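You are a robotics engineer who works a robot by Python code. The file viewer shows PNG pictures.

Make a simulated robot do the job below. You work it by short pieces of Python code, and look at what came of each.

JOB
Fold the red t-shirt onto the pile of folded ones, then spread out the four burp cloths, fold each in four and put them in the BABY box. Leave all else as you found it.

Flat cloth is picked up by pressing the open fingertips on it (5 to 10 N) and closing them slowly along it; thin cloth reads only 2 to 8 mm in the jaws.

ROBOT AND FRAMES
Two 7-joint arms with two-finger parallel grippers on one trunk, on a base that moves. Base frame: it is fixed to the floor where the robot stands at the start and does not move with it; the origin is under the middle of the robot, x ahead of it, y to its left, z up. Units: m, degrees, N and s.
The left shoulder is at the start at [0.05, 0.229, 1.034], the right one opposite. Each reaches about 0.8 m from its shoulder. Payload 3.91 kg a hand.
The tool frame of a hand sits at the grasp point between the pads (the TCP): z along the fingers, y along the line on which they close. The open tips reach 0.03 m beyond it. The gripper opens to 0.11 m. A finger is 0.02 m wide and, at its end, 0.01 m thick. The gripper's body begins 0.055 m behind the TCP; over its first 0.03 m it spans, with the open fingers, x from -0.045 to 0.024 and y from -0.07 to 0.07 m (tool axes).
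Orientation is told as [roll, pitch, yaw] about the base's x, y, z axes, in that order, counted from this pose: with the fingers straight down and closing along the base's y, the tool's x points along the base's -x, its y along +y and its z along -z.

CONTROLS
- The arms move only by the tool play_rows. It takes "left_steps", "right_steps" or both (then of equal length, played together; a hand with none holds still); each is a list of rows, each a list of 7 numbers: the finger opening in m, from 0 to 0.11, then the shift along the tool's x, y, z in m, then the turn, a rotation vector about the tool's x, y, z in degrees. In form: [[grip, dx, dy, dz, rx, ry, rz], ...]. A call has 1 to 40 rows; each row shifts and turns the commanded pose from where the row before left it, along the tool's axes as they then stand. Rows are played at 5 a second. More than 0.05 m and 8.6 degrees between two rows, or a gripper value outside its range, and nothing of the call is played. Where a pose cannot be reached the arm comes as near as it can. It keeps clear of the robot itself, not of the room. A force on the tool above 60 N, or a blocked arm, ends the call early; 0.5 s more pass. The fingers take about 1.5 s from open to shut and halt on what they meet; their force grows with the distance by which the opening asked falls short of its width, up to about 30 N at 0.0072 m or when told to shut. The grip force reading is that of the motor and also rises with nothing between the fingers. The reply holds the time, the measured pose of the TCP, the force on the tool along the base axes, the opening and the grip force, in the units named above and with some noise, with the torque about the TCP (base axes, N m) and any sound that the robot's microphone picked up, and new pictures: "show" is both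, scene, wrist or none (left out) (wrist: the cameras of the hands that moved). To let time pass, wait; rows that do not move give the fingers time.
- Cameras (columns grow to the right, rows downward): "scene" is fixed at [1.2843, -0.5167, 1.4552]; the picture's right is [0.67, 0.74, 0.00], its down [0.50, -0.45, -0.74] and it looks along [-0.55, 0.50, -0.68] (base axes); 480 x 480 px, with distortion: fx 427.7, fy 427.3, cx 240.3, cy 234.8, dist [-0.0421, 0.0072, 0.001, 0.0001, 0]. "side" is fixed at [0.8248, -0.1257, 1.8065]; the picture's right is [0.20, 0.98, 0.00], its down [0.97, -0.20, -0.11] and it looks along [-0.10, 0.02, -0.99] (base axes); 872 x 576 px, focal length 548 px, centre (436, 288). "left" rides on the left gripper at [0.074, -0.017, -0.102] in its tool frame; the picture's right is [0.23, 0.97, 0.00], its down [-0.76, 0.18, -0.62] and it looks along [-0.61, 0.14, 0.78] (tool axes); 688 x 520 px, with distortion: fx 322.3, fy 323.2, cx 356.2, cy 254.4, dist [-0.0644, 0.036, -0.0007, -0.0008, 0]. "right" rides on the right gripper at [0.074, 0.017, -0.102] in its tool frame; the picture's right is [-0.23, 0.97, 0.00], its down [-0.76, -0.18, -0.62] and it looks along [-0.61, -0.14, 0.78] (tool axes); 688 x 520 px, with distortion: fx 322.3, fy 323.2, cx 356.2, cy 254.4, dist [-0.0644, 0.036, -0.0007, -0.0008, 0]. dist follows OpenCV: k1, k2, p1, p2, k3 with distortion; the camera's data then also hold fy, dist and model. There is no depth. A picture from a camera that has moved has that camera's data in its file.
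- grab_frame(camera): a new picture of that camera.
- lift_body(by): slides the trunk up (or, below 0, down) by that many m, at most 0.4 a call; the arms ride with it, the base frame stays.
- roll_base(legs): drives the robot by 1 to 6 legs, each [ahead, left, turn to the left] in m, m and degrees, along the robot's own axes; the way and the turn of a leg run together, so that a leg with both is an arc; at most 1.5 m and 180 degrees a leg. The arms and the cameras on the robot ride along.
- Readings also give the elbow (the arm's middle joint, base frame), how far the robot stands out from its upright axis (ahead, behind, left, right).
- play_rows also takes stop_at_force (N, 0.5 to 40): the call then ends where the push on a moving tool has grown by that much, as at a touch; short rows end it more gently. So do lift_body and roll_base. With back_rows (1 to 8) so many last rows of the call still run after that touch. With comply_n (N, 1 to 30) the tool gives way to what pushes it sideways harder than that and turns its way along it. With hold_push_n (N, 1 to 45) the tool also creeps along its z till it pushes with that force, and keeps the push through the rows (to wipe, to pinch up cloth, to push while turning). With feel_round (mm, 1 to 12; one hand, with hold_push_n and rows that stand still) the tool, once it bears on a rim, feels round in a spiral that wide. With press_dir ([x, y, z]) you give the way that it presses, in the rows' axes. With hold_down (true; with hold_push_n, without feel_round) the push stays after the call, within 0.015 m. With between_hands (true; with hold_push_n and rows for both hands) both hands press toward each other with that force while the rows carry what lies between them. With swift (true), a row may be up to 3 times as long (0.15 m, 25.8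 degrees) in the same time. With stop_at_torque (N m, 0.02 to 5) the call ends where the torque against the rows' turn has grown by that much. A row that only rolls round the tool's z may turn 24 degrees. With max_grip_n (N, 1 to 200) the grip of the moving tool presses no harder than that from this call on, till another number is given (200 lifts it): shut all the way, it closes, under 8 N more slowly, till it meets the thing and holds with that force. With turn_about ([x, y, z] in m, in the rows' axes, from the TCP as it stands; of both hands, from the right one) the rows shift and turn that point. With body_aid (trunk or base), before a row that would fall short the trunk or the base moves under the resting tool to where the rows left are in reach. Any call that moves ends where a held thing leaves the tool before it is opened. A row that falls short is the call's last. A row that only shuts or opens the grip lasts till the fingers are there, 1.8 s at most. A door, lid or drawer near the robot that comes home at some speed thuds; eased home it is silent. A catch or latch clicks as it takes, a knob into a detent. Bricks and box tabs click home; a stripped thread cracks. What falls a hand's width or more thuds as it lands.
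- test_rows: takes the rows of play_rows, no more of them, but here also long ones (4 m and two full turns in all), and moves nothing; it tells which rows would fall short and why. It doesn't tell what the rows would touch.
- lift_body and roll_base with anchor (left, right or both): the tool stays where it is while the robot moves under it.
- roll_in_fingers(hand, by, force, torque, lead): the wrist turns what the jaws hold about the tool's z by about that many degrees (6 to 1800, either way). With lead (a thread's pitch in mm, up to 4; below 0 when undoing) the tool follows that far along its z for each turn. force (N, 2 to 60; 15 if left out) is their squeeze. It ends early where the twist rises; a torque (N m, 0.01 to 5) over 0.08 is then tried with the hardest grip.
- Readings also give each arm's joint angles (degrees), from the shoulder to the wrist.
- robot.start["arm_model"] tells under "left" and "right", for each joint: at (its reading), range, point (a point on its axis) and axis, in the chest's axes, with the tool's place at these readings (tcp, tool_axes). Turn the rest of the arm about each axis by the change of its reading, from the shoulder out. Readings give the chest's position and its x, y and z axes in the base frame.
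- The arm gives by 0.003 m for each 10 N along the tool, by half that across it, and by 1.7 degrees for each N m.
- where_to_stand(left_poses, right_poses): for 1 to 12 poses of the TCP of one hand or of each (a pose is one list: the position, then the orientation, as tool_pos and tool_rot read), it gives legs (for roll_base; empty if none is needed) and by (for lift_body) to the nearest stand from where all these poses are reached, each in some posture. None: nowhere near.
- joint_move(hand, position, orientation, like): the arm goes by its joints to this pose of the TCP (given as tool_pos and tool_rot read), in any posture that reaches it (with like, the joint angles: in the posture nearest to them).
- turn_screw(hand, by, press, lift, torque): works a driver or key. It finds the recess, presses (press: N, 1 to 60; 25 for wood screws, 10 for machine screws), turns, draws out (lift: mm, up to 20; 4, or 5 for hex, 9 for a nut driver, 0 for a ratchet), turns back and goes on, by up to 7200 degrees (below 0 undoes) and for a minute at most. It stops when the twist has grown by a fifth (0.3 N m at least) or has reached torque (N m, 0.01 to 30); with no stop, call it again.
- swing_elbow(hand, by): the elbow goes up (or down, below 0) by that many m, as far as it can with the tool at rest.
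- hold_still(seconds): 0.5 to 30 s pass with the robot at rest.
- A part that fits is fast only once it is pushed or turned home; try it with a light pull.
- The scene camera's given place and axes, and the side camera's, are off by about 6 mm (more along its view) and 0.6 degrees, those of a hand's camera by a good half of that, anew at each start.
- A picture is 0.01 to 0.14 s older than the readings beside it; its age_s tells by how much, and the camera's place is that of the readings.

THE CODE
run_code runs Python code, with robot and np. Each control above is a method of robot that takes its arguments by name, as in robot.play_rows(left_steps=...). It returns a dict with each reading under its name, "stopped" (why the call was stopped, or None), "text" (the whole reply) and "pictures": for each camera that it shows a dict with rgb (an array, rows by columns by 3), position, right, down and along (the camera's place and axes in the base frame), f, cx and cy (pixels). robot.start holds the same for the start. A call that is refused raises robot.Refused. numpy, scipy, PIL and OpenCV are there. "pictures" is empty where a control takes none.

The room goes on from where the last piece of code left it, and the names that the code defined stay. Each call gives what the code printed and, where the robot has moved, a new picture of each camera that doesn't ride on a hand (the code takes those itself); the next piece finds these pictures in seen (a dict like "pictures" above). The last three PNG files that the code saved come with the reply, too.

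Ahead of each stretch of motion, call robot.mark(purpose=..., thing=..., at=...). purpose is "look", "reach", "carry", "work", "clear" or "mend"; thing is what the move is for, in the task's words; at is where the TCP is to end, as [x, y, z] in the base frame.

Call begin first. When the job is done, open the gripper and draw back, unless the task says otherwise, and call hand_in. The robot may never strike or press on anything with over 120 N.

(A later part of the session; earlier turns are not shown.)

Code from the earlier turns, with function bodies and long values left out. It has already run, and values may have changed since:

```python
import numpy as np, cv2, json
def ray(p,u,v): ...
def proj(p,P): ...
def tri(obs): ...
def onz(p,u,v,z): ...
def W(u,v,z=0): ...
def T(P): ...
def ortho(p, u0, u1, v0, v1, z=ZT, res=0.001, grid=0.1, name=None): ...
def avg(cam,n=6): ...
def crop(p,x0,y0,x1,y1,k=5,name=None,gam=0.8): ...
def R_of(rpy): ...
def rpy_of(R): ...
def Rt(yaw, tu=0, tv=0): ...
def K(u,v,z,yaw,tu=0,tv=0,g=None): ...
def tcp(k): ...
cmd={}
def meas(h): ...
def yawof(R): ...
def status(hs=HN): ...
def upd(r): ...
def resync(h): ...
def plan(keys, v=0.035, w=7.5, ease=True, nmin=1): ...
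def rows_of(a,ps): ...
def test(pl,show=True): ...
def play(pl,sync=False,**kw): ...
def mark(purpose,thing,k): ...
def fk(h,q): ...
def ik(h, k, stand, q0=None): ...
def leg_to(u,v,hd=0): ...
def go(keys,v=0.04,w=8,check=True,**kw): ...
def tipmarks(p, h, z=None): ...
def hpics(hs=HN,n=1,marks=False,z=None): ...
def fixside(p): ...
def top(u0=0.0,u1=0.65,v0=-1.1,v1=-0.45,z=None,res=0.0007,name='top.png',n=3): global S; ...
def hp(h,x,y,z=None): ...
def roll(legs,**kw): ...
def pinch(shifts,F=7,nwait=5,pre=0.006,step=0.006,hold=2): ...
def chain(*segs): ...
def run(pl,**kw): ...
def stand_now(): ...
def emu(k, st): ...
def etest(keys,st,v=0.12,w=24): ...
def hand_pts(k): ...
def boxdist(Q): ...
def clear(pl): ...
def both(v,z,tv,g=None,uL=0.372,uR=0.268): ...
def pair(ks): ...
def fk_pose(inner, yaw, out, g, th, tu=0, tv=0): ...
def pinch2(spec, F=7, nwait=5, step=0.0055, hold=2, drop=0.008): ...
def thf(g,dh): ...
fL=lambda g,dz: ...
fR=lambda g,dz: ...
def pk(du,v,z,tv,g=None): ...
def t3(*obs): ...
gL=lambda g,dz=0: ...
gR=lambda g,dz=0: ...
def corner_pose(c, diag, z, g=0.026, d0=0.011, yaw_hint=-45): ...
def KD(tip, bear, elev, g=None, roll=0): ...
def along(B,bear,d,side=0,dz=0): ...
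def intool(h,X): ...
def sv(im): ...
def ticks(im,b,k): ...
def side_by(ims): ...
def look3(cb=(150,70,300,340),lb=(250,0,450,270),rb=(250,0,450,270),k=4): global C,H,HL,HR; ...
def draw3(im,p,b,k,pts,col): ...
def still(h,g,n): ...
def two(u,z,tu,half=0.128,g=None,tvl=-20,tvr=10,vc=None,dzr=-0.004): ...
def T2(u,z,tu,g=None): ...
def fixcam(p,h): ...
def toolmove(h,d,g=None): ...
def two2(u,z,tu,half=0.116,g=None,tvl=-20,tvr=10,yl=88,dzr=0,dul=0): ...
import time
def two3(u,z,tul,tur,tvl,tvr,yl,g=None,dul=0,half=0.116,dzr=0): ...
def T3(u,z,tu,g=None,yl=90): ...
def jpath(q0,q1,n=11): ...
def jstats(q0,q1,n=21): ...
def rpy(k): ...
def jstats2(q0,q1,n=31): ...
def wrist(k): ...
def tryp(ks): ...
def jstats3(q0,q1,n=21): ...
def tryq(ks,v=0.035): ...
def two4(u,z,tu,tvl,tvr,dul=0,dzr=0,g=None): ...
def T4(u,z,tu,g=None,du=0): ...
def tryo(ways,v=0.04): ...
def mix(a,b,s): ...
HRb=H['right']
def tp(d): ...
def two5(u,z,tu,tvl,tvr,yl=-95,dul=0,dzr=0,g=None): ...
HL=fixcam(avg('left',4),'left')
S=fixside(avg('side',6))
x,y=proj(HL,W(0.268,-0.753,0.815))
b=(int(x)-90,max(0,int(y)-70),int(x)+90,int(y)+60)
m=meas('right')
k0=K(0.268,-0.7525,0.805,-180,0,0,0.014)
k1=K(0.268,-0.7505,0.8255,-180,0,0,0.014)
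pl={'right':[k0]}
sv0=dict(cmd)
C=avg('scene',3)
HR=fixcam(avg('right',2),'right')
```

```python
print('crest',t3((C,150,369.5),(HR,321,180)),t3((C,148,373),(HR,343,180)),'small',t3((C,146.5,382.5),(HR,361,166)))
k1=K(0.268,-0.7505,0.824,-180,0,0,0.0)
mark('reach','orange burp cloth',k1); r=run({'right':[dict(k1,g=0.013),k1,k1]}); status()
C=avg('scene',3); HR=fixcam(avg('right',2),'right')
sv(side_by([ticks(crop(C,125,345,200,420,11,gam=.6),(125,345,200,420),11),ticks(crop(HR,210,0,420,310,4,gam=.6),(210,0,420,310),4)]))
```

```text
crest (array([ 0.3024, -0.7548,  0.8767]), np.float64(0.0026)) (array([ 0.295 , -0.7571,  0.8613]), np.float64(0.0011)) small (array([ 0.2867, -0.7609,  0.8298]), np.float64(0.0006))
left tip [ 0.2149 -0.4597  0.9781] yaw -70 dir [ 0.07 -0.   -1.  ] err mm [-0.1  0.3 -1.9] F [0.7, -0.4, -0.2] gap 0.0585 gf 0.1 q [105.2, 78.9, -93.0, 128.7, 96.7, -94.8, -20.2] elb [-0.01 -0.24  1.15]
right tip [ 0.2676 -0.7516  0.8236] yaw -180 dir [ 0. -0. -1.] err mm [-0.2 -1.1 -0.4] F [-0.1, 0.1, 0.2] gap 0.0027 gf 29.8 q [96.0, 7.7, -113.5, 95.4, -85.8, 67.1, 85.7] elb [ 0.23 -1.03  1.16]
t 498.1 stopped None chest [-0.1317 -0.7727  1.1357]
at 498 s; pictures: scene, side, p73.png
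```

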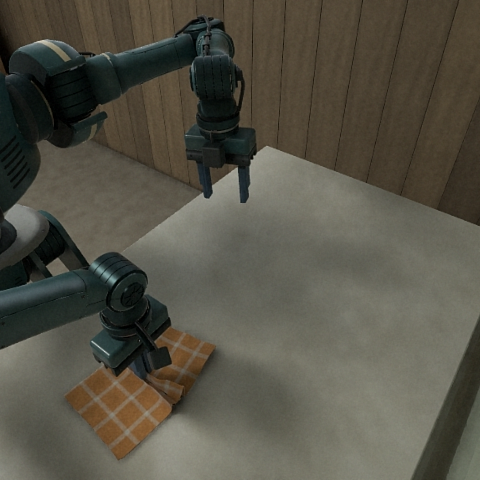

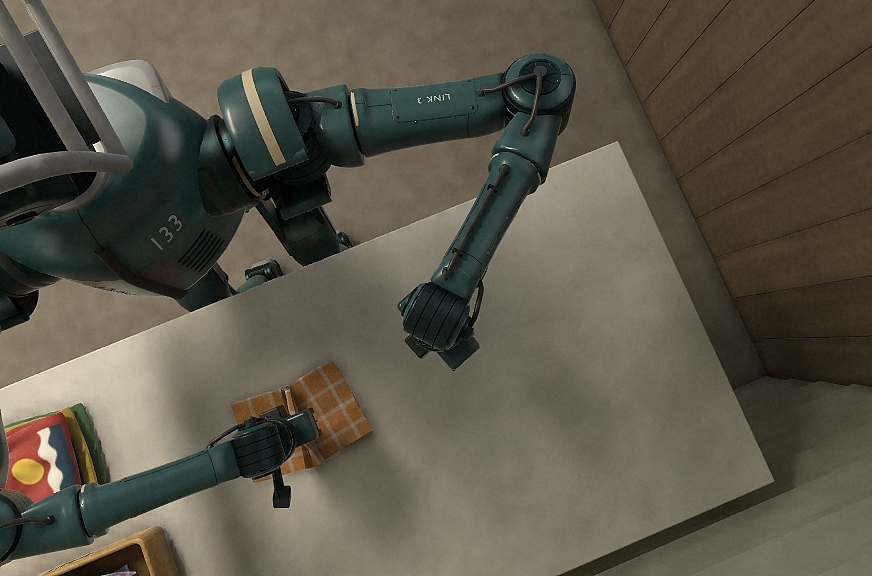

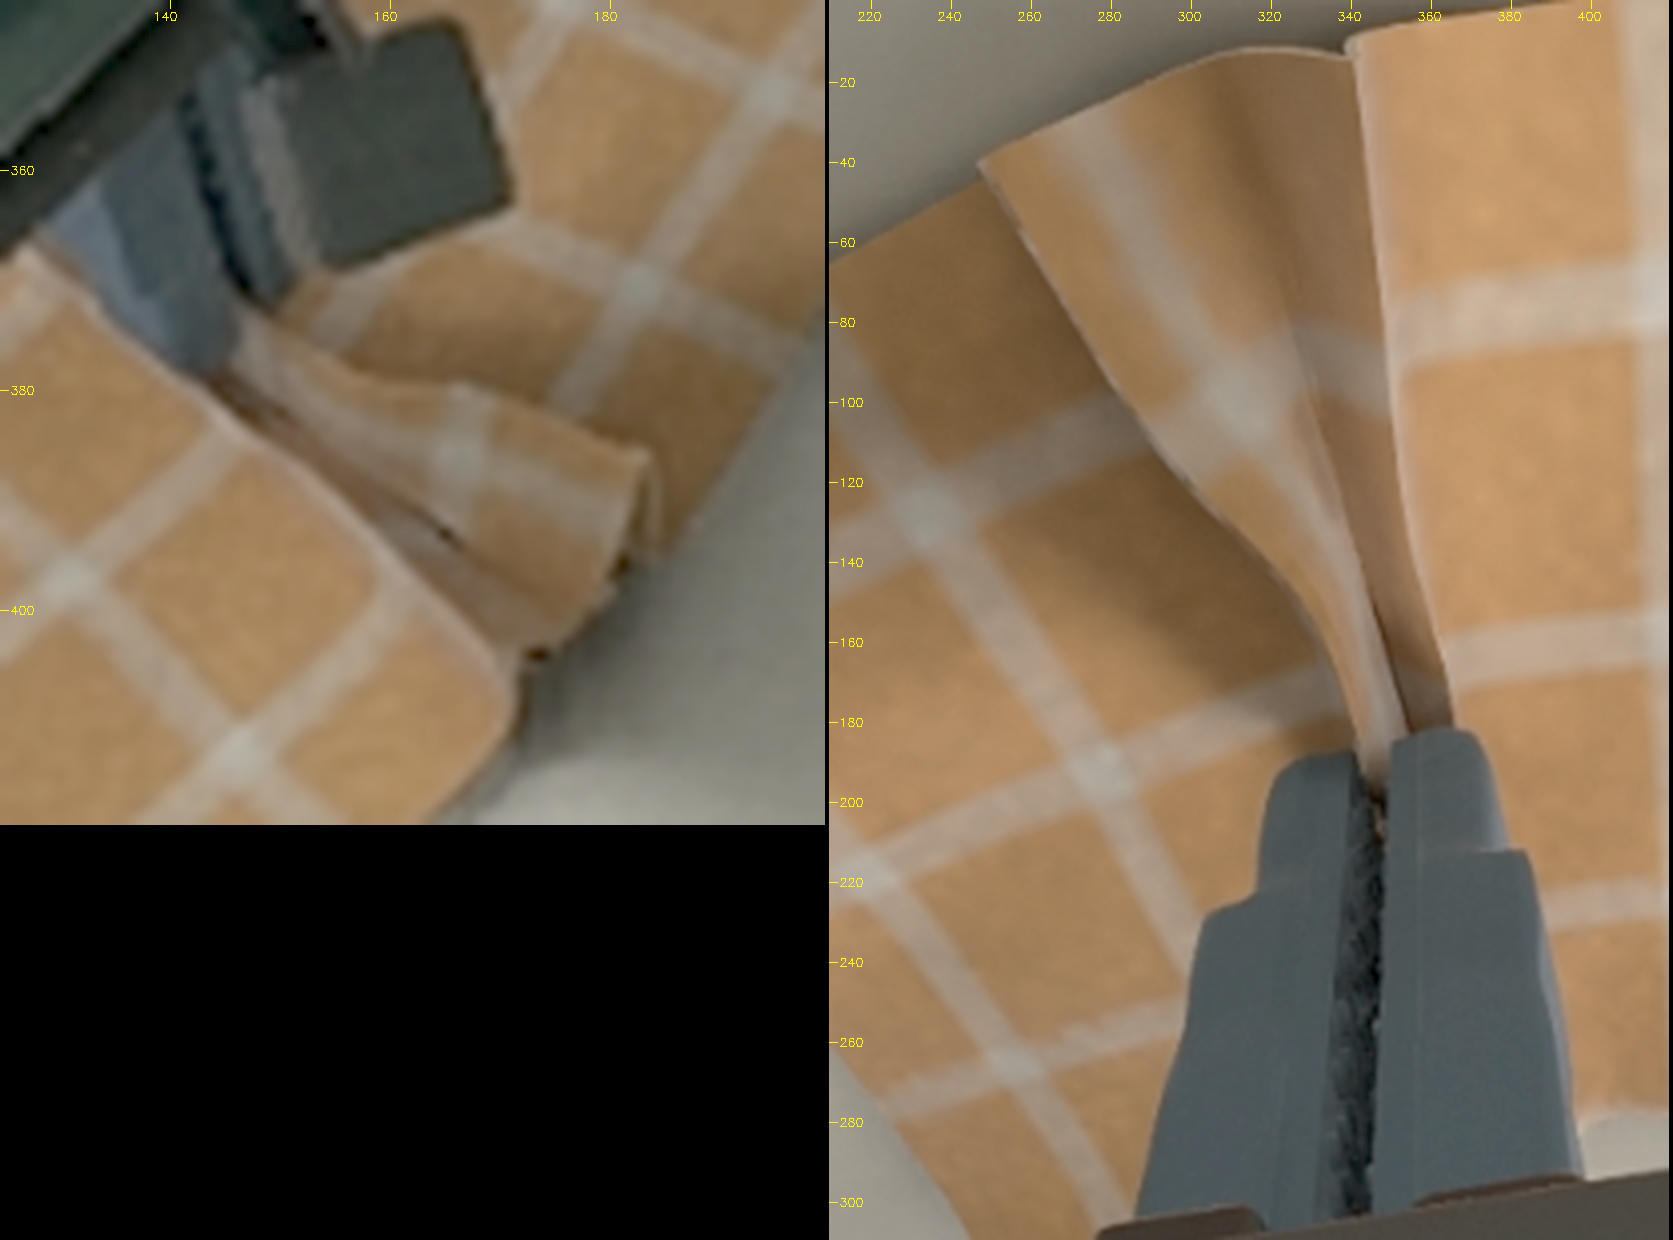

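```python
k1=K(0.268,-0.750,0.862,-180,0,0,0.0)
mark('work','orange burp cloth',k1); r=go({'right':[k1]},0.012,8); status()
C=avg('scene',4); HR=fixcam(avg('right',2),'right')
sv(side_by([ticks(crop(C,90,330,220,440,8,gam=.6),(90,330,220,440),8),ticks(crop(HR,210,0,480,310,3,gam=.6),(210,0,480,310),3)]))
```

```text
left tip [ 0.2149 -0.4597  0.9781] yaw -70 dir [ 0.07 -0.   -1.  ] err mm [-0.1  0.3 -1.9] F [0.6, -0.3, 0.0] gap 0.0585 gf 0.1 q [105.1, 78.9, -93.0, 128.8, 96.6, -94.7, -20.2] elb [-0.01 -0.24  1.16]
right tip [ 0.2677 -0.7505  0.861 ] yaw -180 dir [-0. -0. -1.] err mm [-0.2 -0.5 -1. ] F [-0.4, 0.1, 0.2] gap 0.0027 gf 30.3 q [100.1, 8.6, -111.2, 97.0, -81.8, 69.6, 85.1] elb [ 0.22 -1.03  1.18]
t 499.4 stopped None chest [-0.1318 -0.7726  1.1363]
at 499 s; pictures: scene, side, p74.png
```

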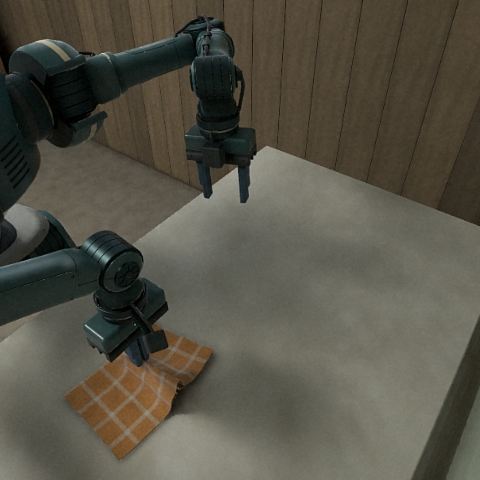

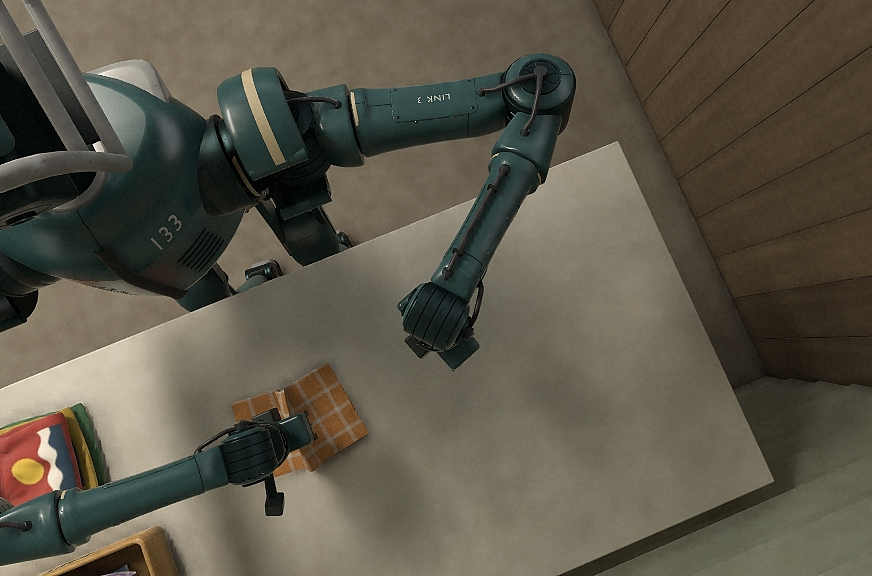

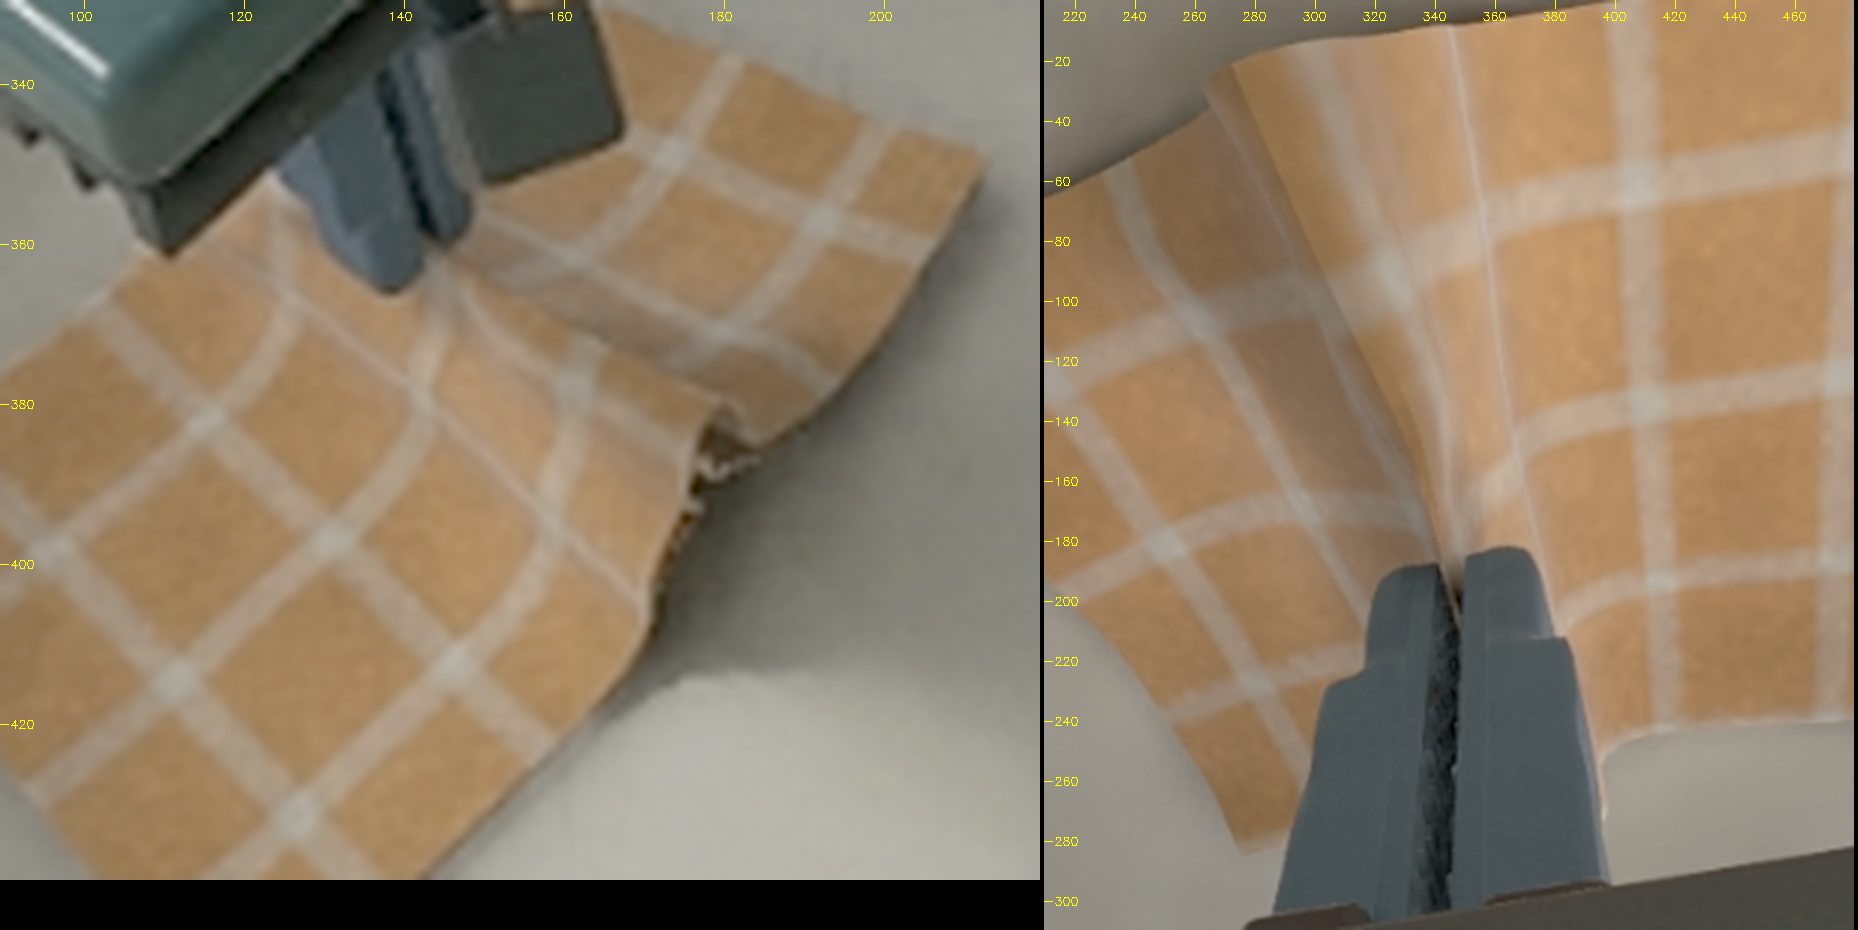

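```python
print(t3((C,180,380),(HR,272,21)))
ks2=[K(0.269,-0.751,0.91,-180,0,0),K(0.275,-0.757,0.975,-180,0,0)]
mark('work','orange burp cloth',ks2[-1]); r=go({'right':ks2},0.02,8); status(); time.sleep(1)
C=avg('scene',4); HR=fixcam(avg('right',2),'right'); HL=fixcam(avg('left',2),'left')
sv(side_by([ticks(crop(C,70,290,200,410,8,gam=.6),(70,290,200,410),8),ticks(crop(HR,210,0,480,310,3,gam=.6),(210,0,480,310),3)]))
```

```text
(array([ 0.3423, -0.7406,  0.8658]), np.float64(0.0026))
left tip [ 0.215  -0.4596  0.9781] yaw -70 dir [ 0.07 -0.   -1.  ] err mm [-0.1  0.4 -1.9] F [0.9, -0.5, -0.1] gap 0.0585 gf 0.0 q [105.1, 79.0, -93.0, 128.8, 96.6, -94.7, -20.2] elb [-0.01 -0.24  1.16]
right tip [ 0.2756 -0.7572  0.9744] yaw -180 dir [-0. -0. -1.] err mm [ 0.7 -0.  -0.6] F [-0.4, 0.1, 0.0] gap 0.0027 gf 30.1 q [109.8, 12.0, -102.0, 96.1, -71.2, 80.8, 80.5] elb [ 0.21 -1.05  1.24]
t 501.2 stopped None chest [-0.1317 -0.7727  1.1363]
at 504 s; pictures: scene, side, p75.png
```

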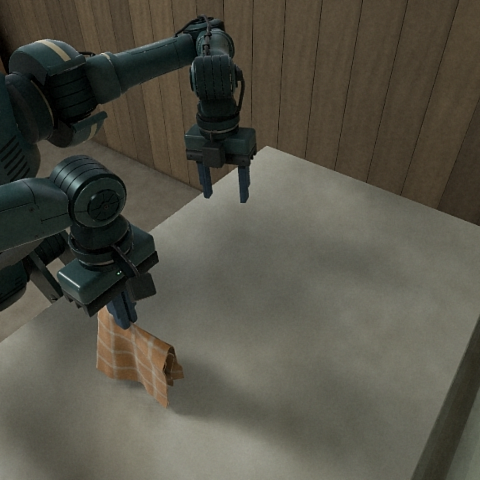

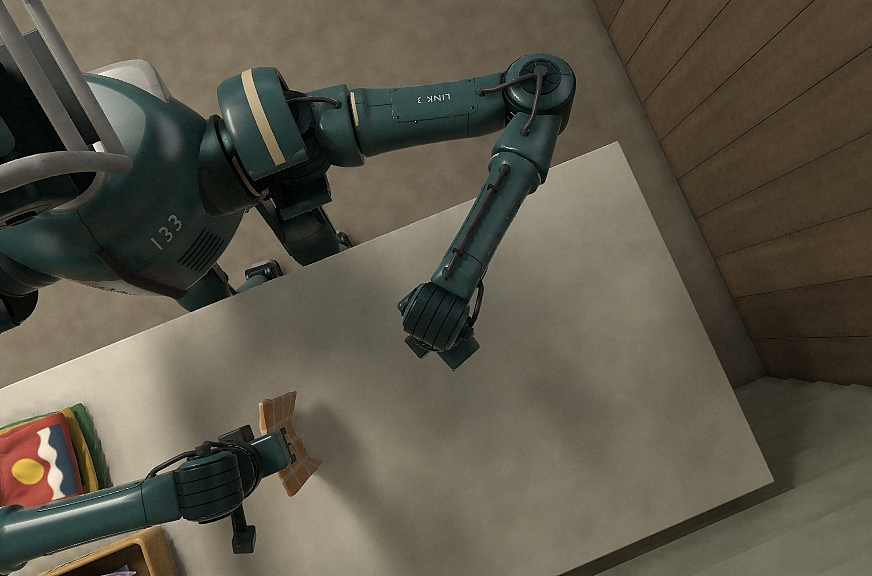

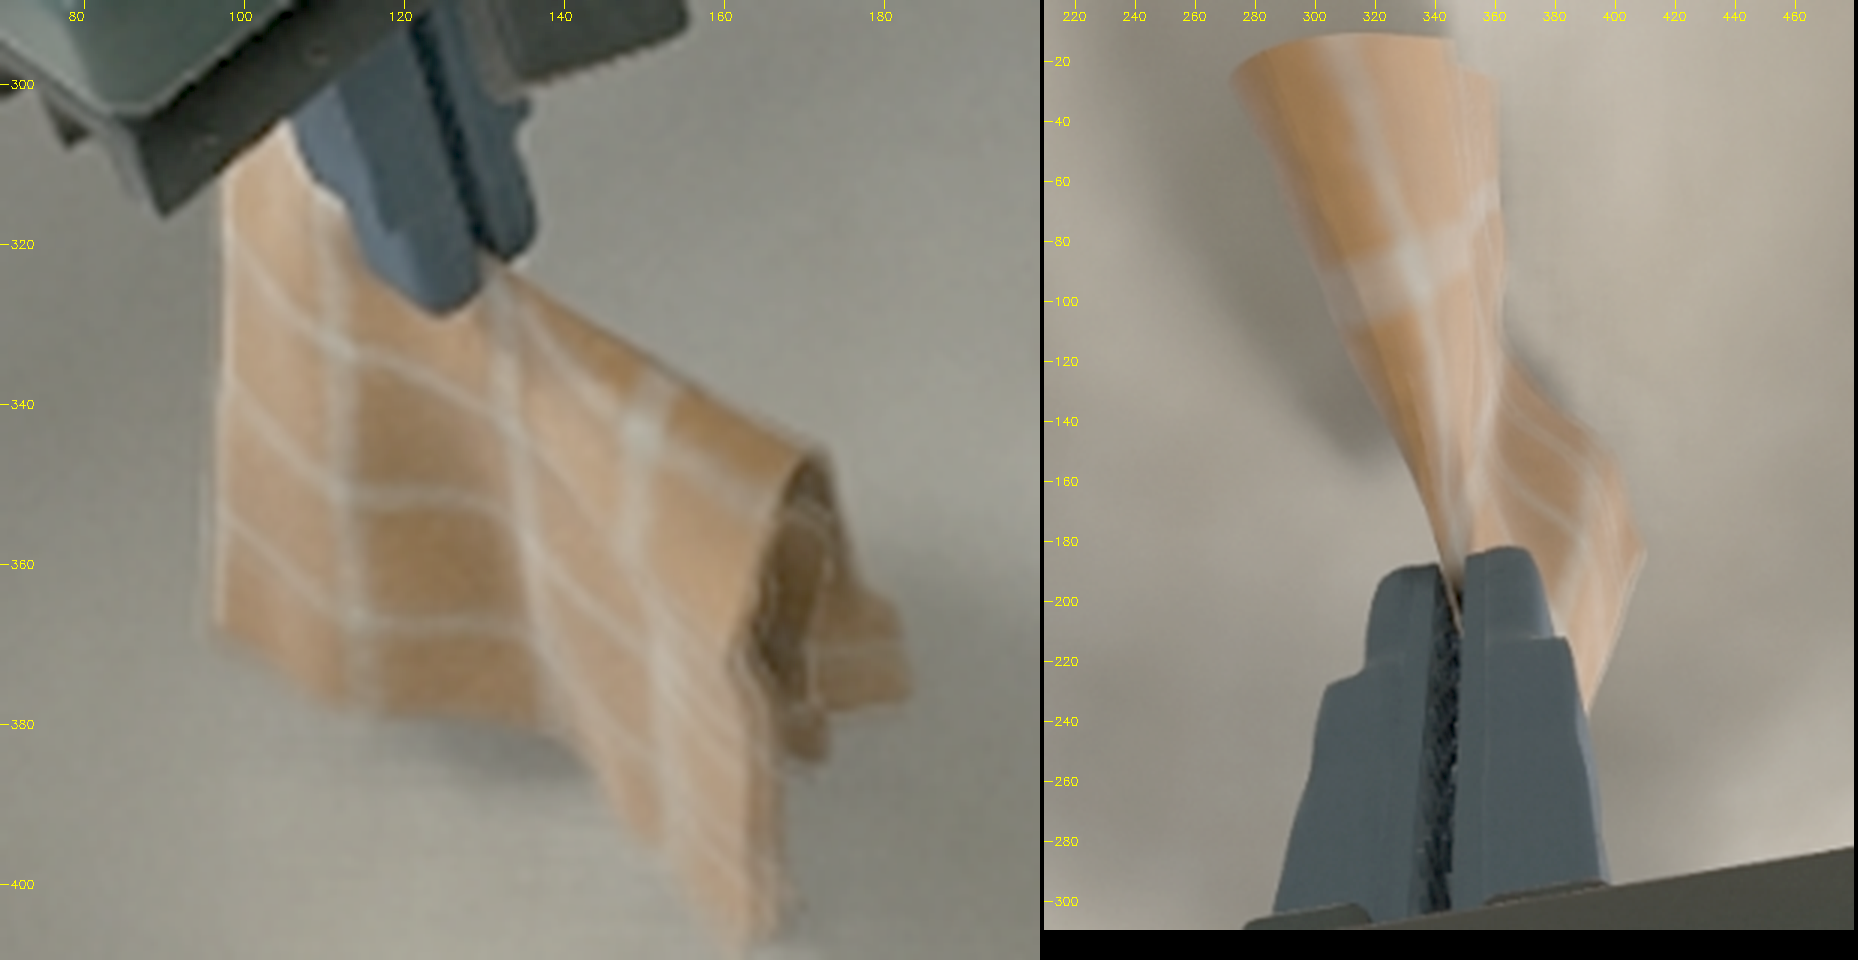

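```python
ks=[K(0.315,-0.845,1.04,-180,1,-1),K(0.395,-1.06,1.058,-180,2,-4),K(0.443,-1.225,1.047,-180,4,-6),K(0.447,-1.258,1.025,-180,4,-7)]
pl=plan({'right':ks},0.032,8); print(clear(pl))
mark('carry','orange burp cloth',ks[-1]); r=run(pl); status()
time.sleep(1.5)
HRc=fixcam(avg('right',2),'right'); sv(ticks(crop(HRc,60,0,500,330,3,gam=.8),(60,0,500,330),3))
```

```text
{'right': (np.float64(0.18), np.float64(0.274))}
left tip [ 0.2149 -0.4597  0.9781] yaw -70 dir [ 0.07 -0.   -1.  ] err mm [-0.1  0.3 -1.9] F [1.0, -0.5, -0.2] gap 0.0585 gf 0.1 q [105.1, 79.0, -93.0, 128.8, 96.6, -94.7, -20.2] elb [-0.01 -0.24  1.16]
right tip [ 0.446  -1.2593  1.0256] yaw -180 dir [ 0.06 -0.13 -0.99] err mm [-0.7 -1.5  0.6] F [-0.3, 0.1, -0.4] gap 0.0027 gf 29.9 q [109.4, 46.7, -107.4, 48.4, -85.4, 92.8, -0.2] elb [ 0.13 -1.21  1.21]
t 508.1 stopped None chest [-0.1318 -0.7727  1.1362]
at 510 s; pictures: scene, side, p76.png
```

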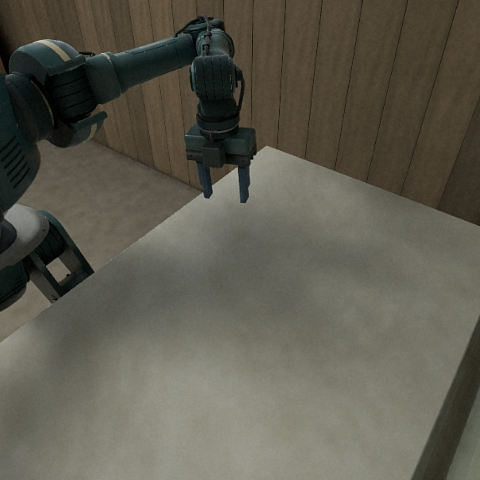

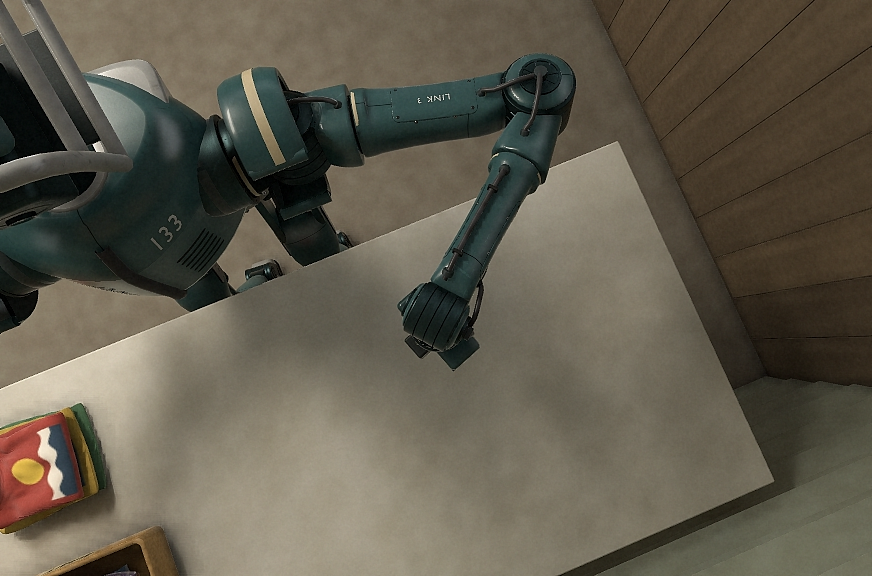

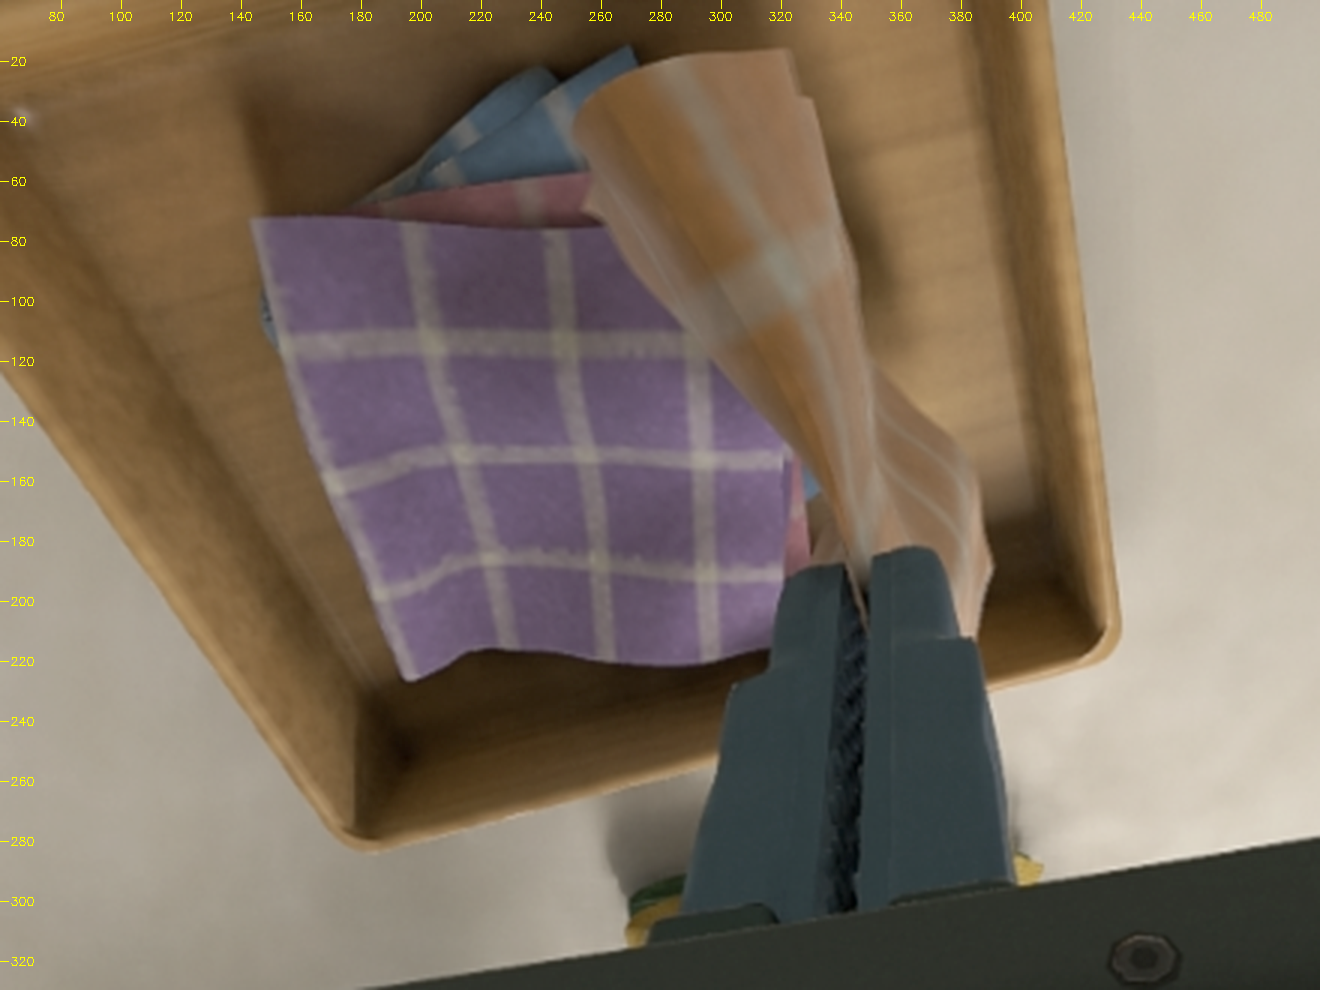

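```python
for nm,a,b in [('farfold',(449,62),(144,72)),('far1',(427,123),(202,114)),('far2',(436,158),(249,114)),('far3',(443,188),(293,113)),('c1',(388,135),(213,151)),('c2',(400,167),(256,151)),('n1',(352,148),(224,186)),('n2',(365,181),(260,188)),('n3',(378,213),(295,191)),('nearfold',(303,143),(196,226))]:
    print(nm,t3((HRb,*a),(HRc,*b)))
```

```text
farfold (array([ 0.5274, -1.1181,  0.8428]), np.float64(0.0019))
far1 (array([ 0.4858, -1.1495,  0.8464]), np.float64(0.0021))
far2 (array([ 0.4752, -1.1887,  0.8444]), np.float64(0.0023))
far3 (array([ 0.465 , -1.2272,  0.8429]), np.float64(0.0016))
c1 (array([ 0.4507, -1.1399,  0.8348]), np.float64(0.0016))
c2 (array([ 0.44  , -1.1791,  0.8324]), np.float64(0.0025))
n1 (array([ 0.4132, -1.131 ,  0.8258]), np.float64(0.0026))
n2 (array([ 0.4018, -1.1677,  0.8306]), np.float64(0.0023))
n3 (array([ 0.3915, -1.2042,  0.8418]), np.float64(0.0014))
nearfold (array([ 0.3844, -1.0891,  0.8417]), np.float64(0.0025))
at 510 s; pictures: none, as the robot has not moved
```

```python
ks=[K(.448,-1.25,.991,-180,4,-10),K(.449,-1.215,.959,-180,3,-15),K(.449,-1.167,.912,-180,2,-19),K(.449,-1.114,.857,-180,1,-20)]
pl=plan({'right':ks},0.024,8); print(clear(pl))
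mark('carry','orange burp cloth',ks[-1]); r=run(pl); status()
HRd=fixcam(avg('right',2),'right'); sv(ticks(crop(HRd,150,0,688,330,3,gam=.8),(150,0,688,330),3))
```

```text
{'right': (np.float64(0.045), np.float64(0.116))}
left tip [ 0.2149 -0.4597  0.9781] yaw -70 dir [ 0.07 -0.   -1.  ] err mm [-0.1  0.3 -1.9] F [0.6, -0.4, -0.1] gap 0.0585 gf 0.1 q [105.1, 78.9, -93.0, 128.8, 96.6, -94.7, -20.2] elb [-0.01 -0.24  1.16]
right tip [ 0.4482 -1.1151  0.8575] yaw -180 dir [ 0.01 -0.34 -0.94] err mm [-0.5 -1.2  0.5] F [-0.6, 0.2, -0.4] gap 0.0027 gf 29.8 q [95.4, 34.2, -115.0, 66.2, -94.6, 81.6, 32.9] elb [ 0.18 -1.16  1.15]
t 512.9 stopped None chest [-0.1318 -0.7726  1.1362]
at 513 s; pictures: scene, side, p77.png
```

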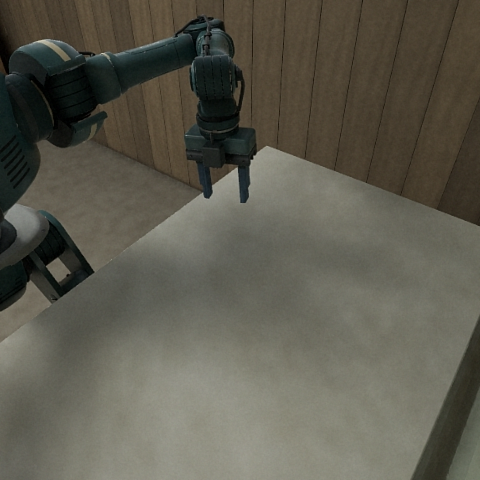

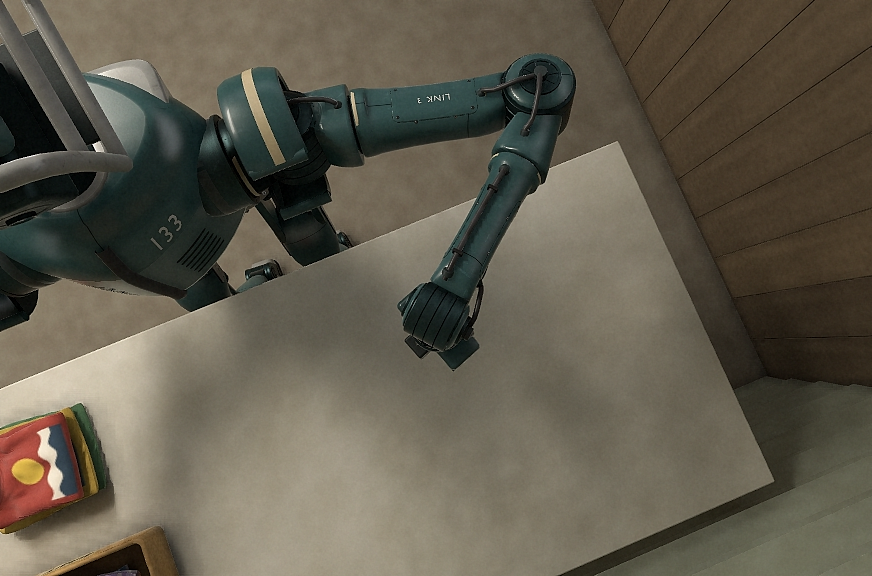

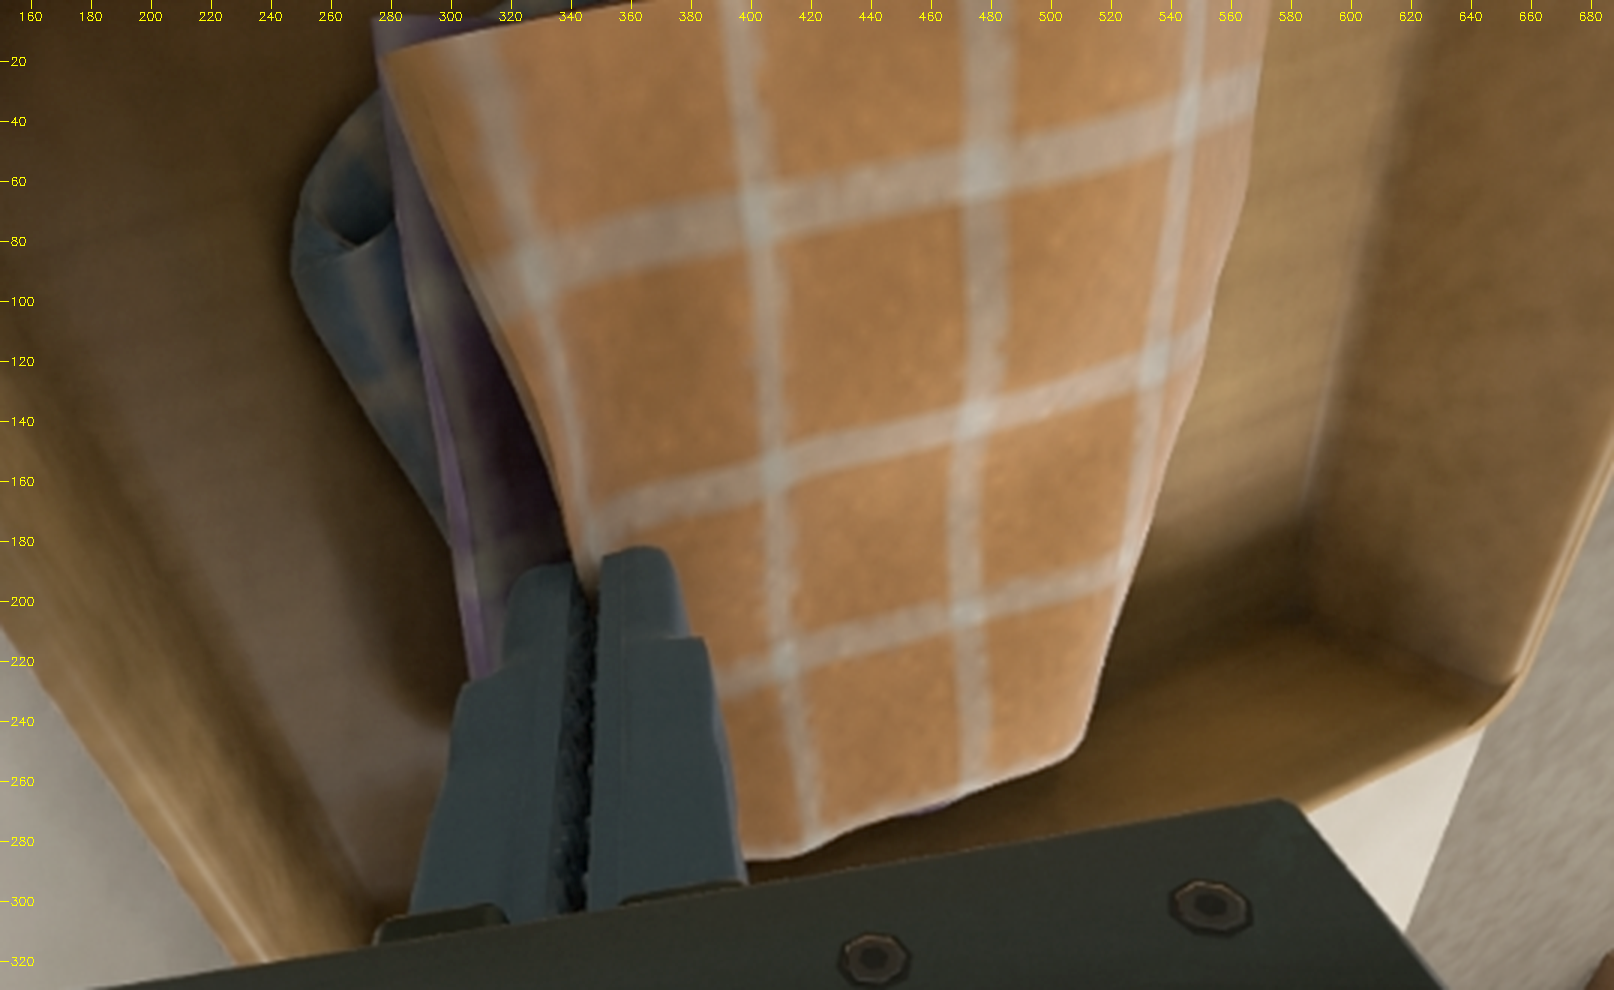

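```python
dr=[K(.449,-1.103,.855,-180,1,-19)]
rel=[K(.449,-1.097,.855,-180,1,-18,0.026)]
up=[K(.449,-1.09,.868,-180,1,-17,0.028),K(.447,-1.09,.91,-176,2,-15,0.034),K(.44,-1.085,.965,-150,4,-12,0.045),K(0.43,-1.07,1.01,-115,5,-8,0.06)]
pl=chain(({'right':dr},0.007,8,False),({'right':rel},0.006,8,False),({'right':up},0.03,8,True)); print(clear(pl))
mark('clear','orange burp cloth',up[-1]); r=run(pl); status()
HRe=fixcam(avg('right',3),'right')
sv(ticks(crop(HRe,260,10,540,270,5,gam=.8),(260,10,540,270),5))
ortho(HRe,0.3,0.62,-1.37,-1.0,0.852,0.0004,0.05,'box.png')
```

```text
{'right': (np.float64(0.017), np.float64(0.116))}
left tip [ 0.215  -0.4596  0.9781] yaw -70 dir [ 0.07 -0.   -1.  ] err mm [-0.1  0.4 -1.9] F [1.1, -0.6, -0.3] gap 0.0585 gf 0.1 q [105.1, 79.0, -93.0, 128.8, 96.6, -94.7, -20.2] elb [-0.01 -0.24  1.16]
right tip [ 0.4296 -1.0709  1.01  ] yaw -115 dir [ 0.08 -0.15 -0.99] err mm [-0.2 -1.   0. ] F [-0.3, 0.1, -0.6] gap 0.0589 gf 0.1 q [109.8, 41.0, -105.5, 76.8, -84.6, 92.1, -31.6] elb [ 0.15 -1.19  1.22]
t 516.2 stopped None chest [-0.1317 -0.7727  1.1365]
at 516 s; pictures: scene, side, p78.png, box.png
```

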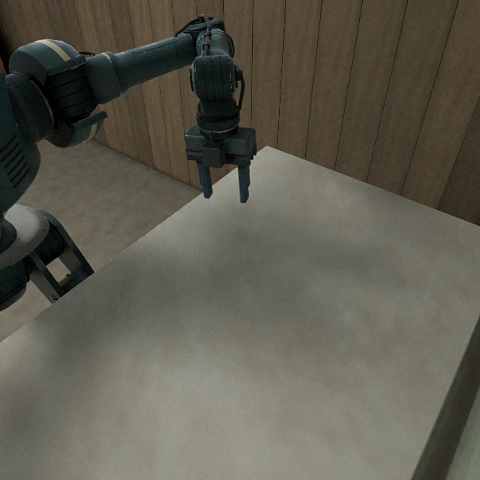

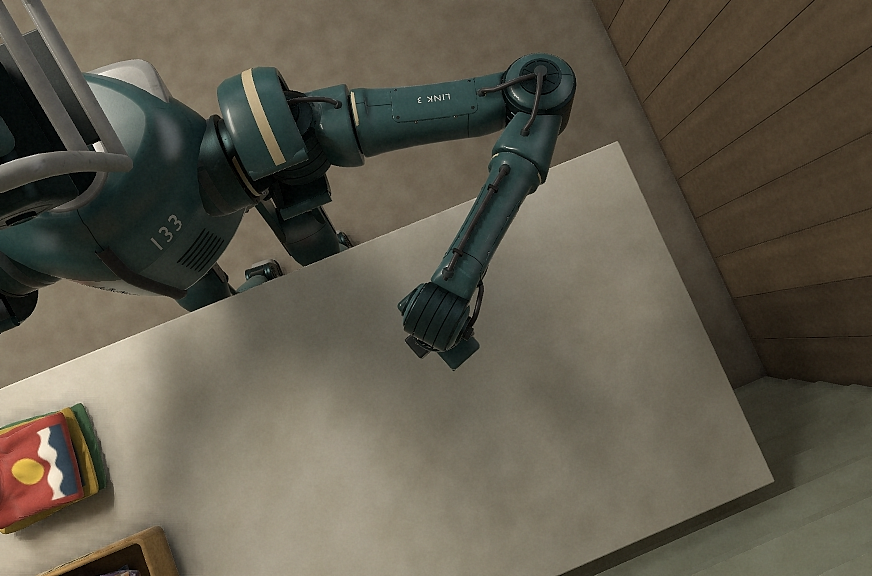

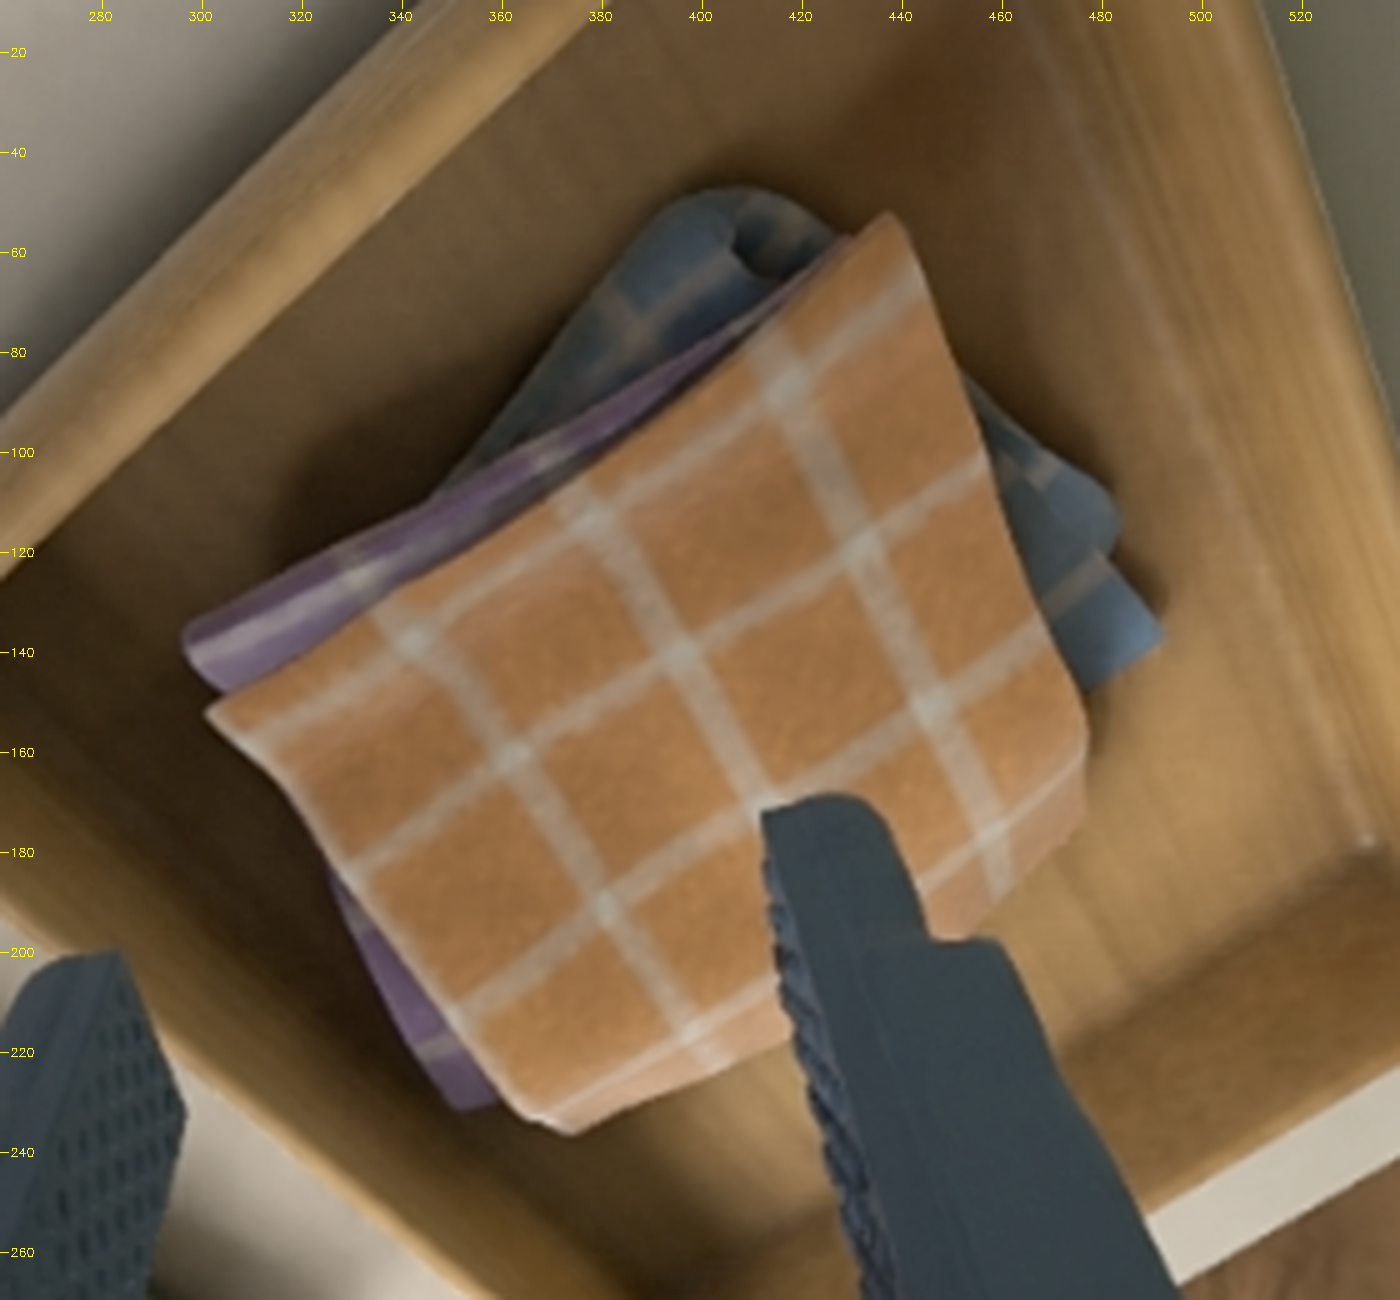

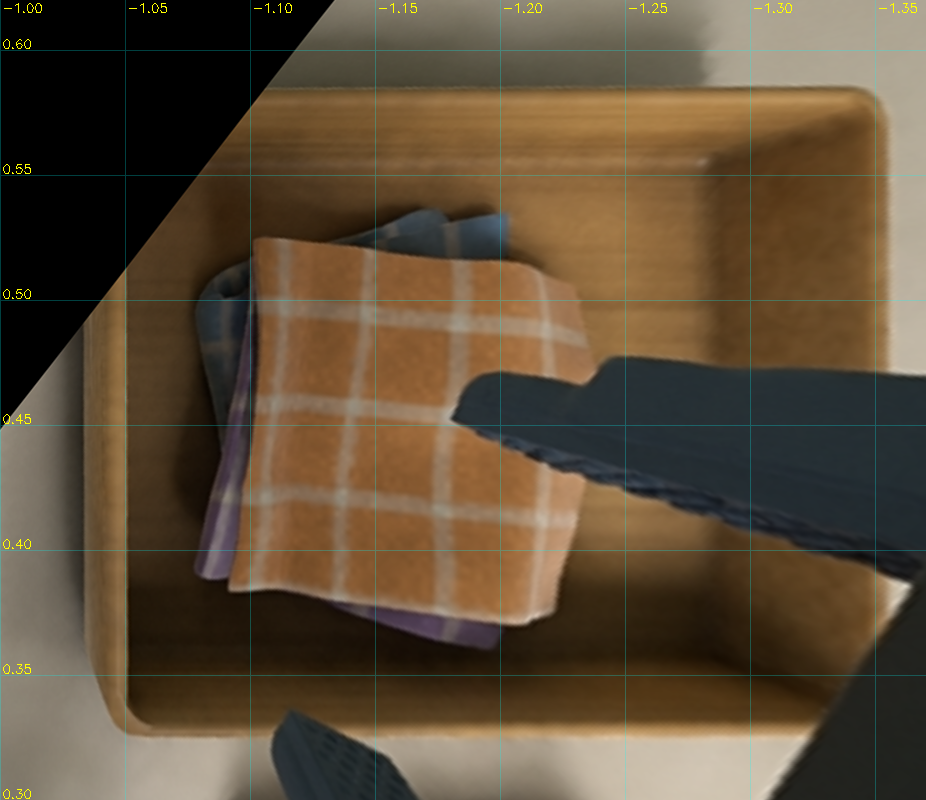

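```python
k=K(0.30,-0.97,1.04,-90,5,0,0.06)
mark('clear','orange burp cloth',k)
go({'right':[k]})
status()
```

```text
left tip [ 0.2149 -0.4597  0.9781] yaw -70 dir [ 0.07 -0.   -1.  ] err mm [-0.1  0.3 -1.9] F [0.9, -0.5, -0.1] gap 0.0585 gf 0.0 q [105.1, 78.9, -93.0, 128.8, 96.7, -94.7, -20.2] elb [-0.01 -0.24  1.16]
right tip [ 0.2994 -0.9705  1.0403] yaw -90 dir [ 0.08 -0.01 -1.  ] err mm [-0.5 -0.6  0.3] F [-0.2, -0.1, 0.1] gap 0.0589 gf 0.1 q [115.9, 48.2, -98.8, 109.5, -74.7, 92.5, -29.4] elb [ 0.12 -1.22  1.23]
t 517.9 stopped None chest [-0.1317 -0.7727  1.1361]
at 518 s; pictures: scene, side
```

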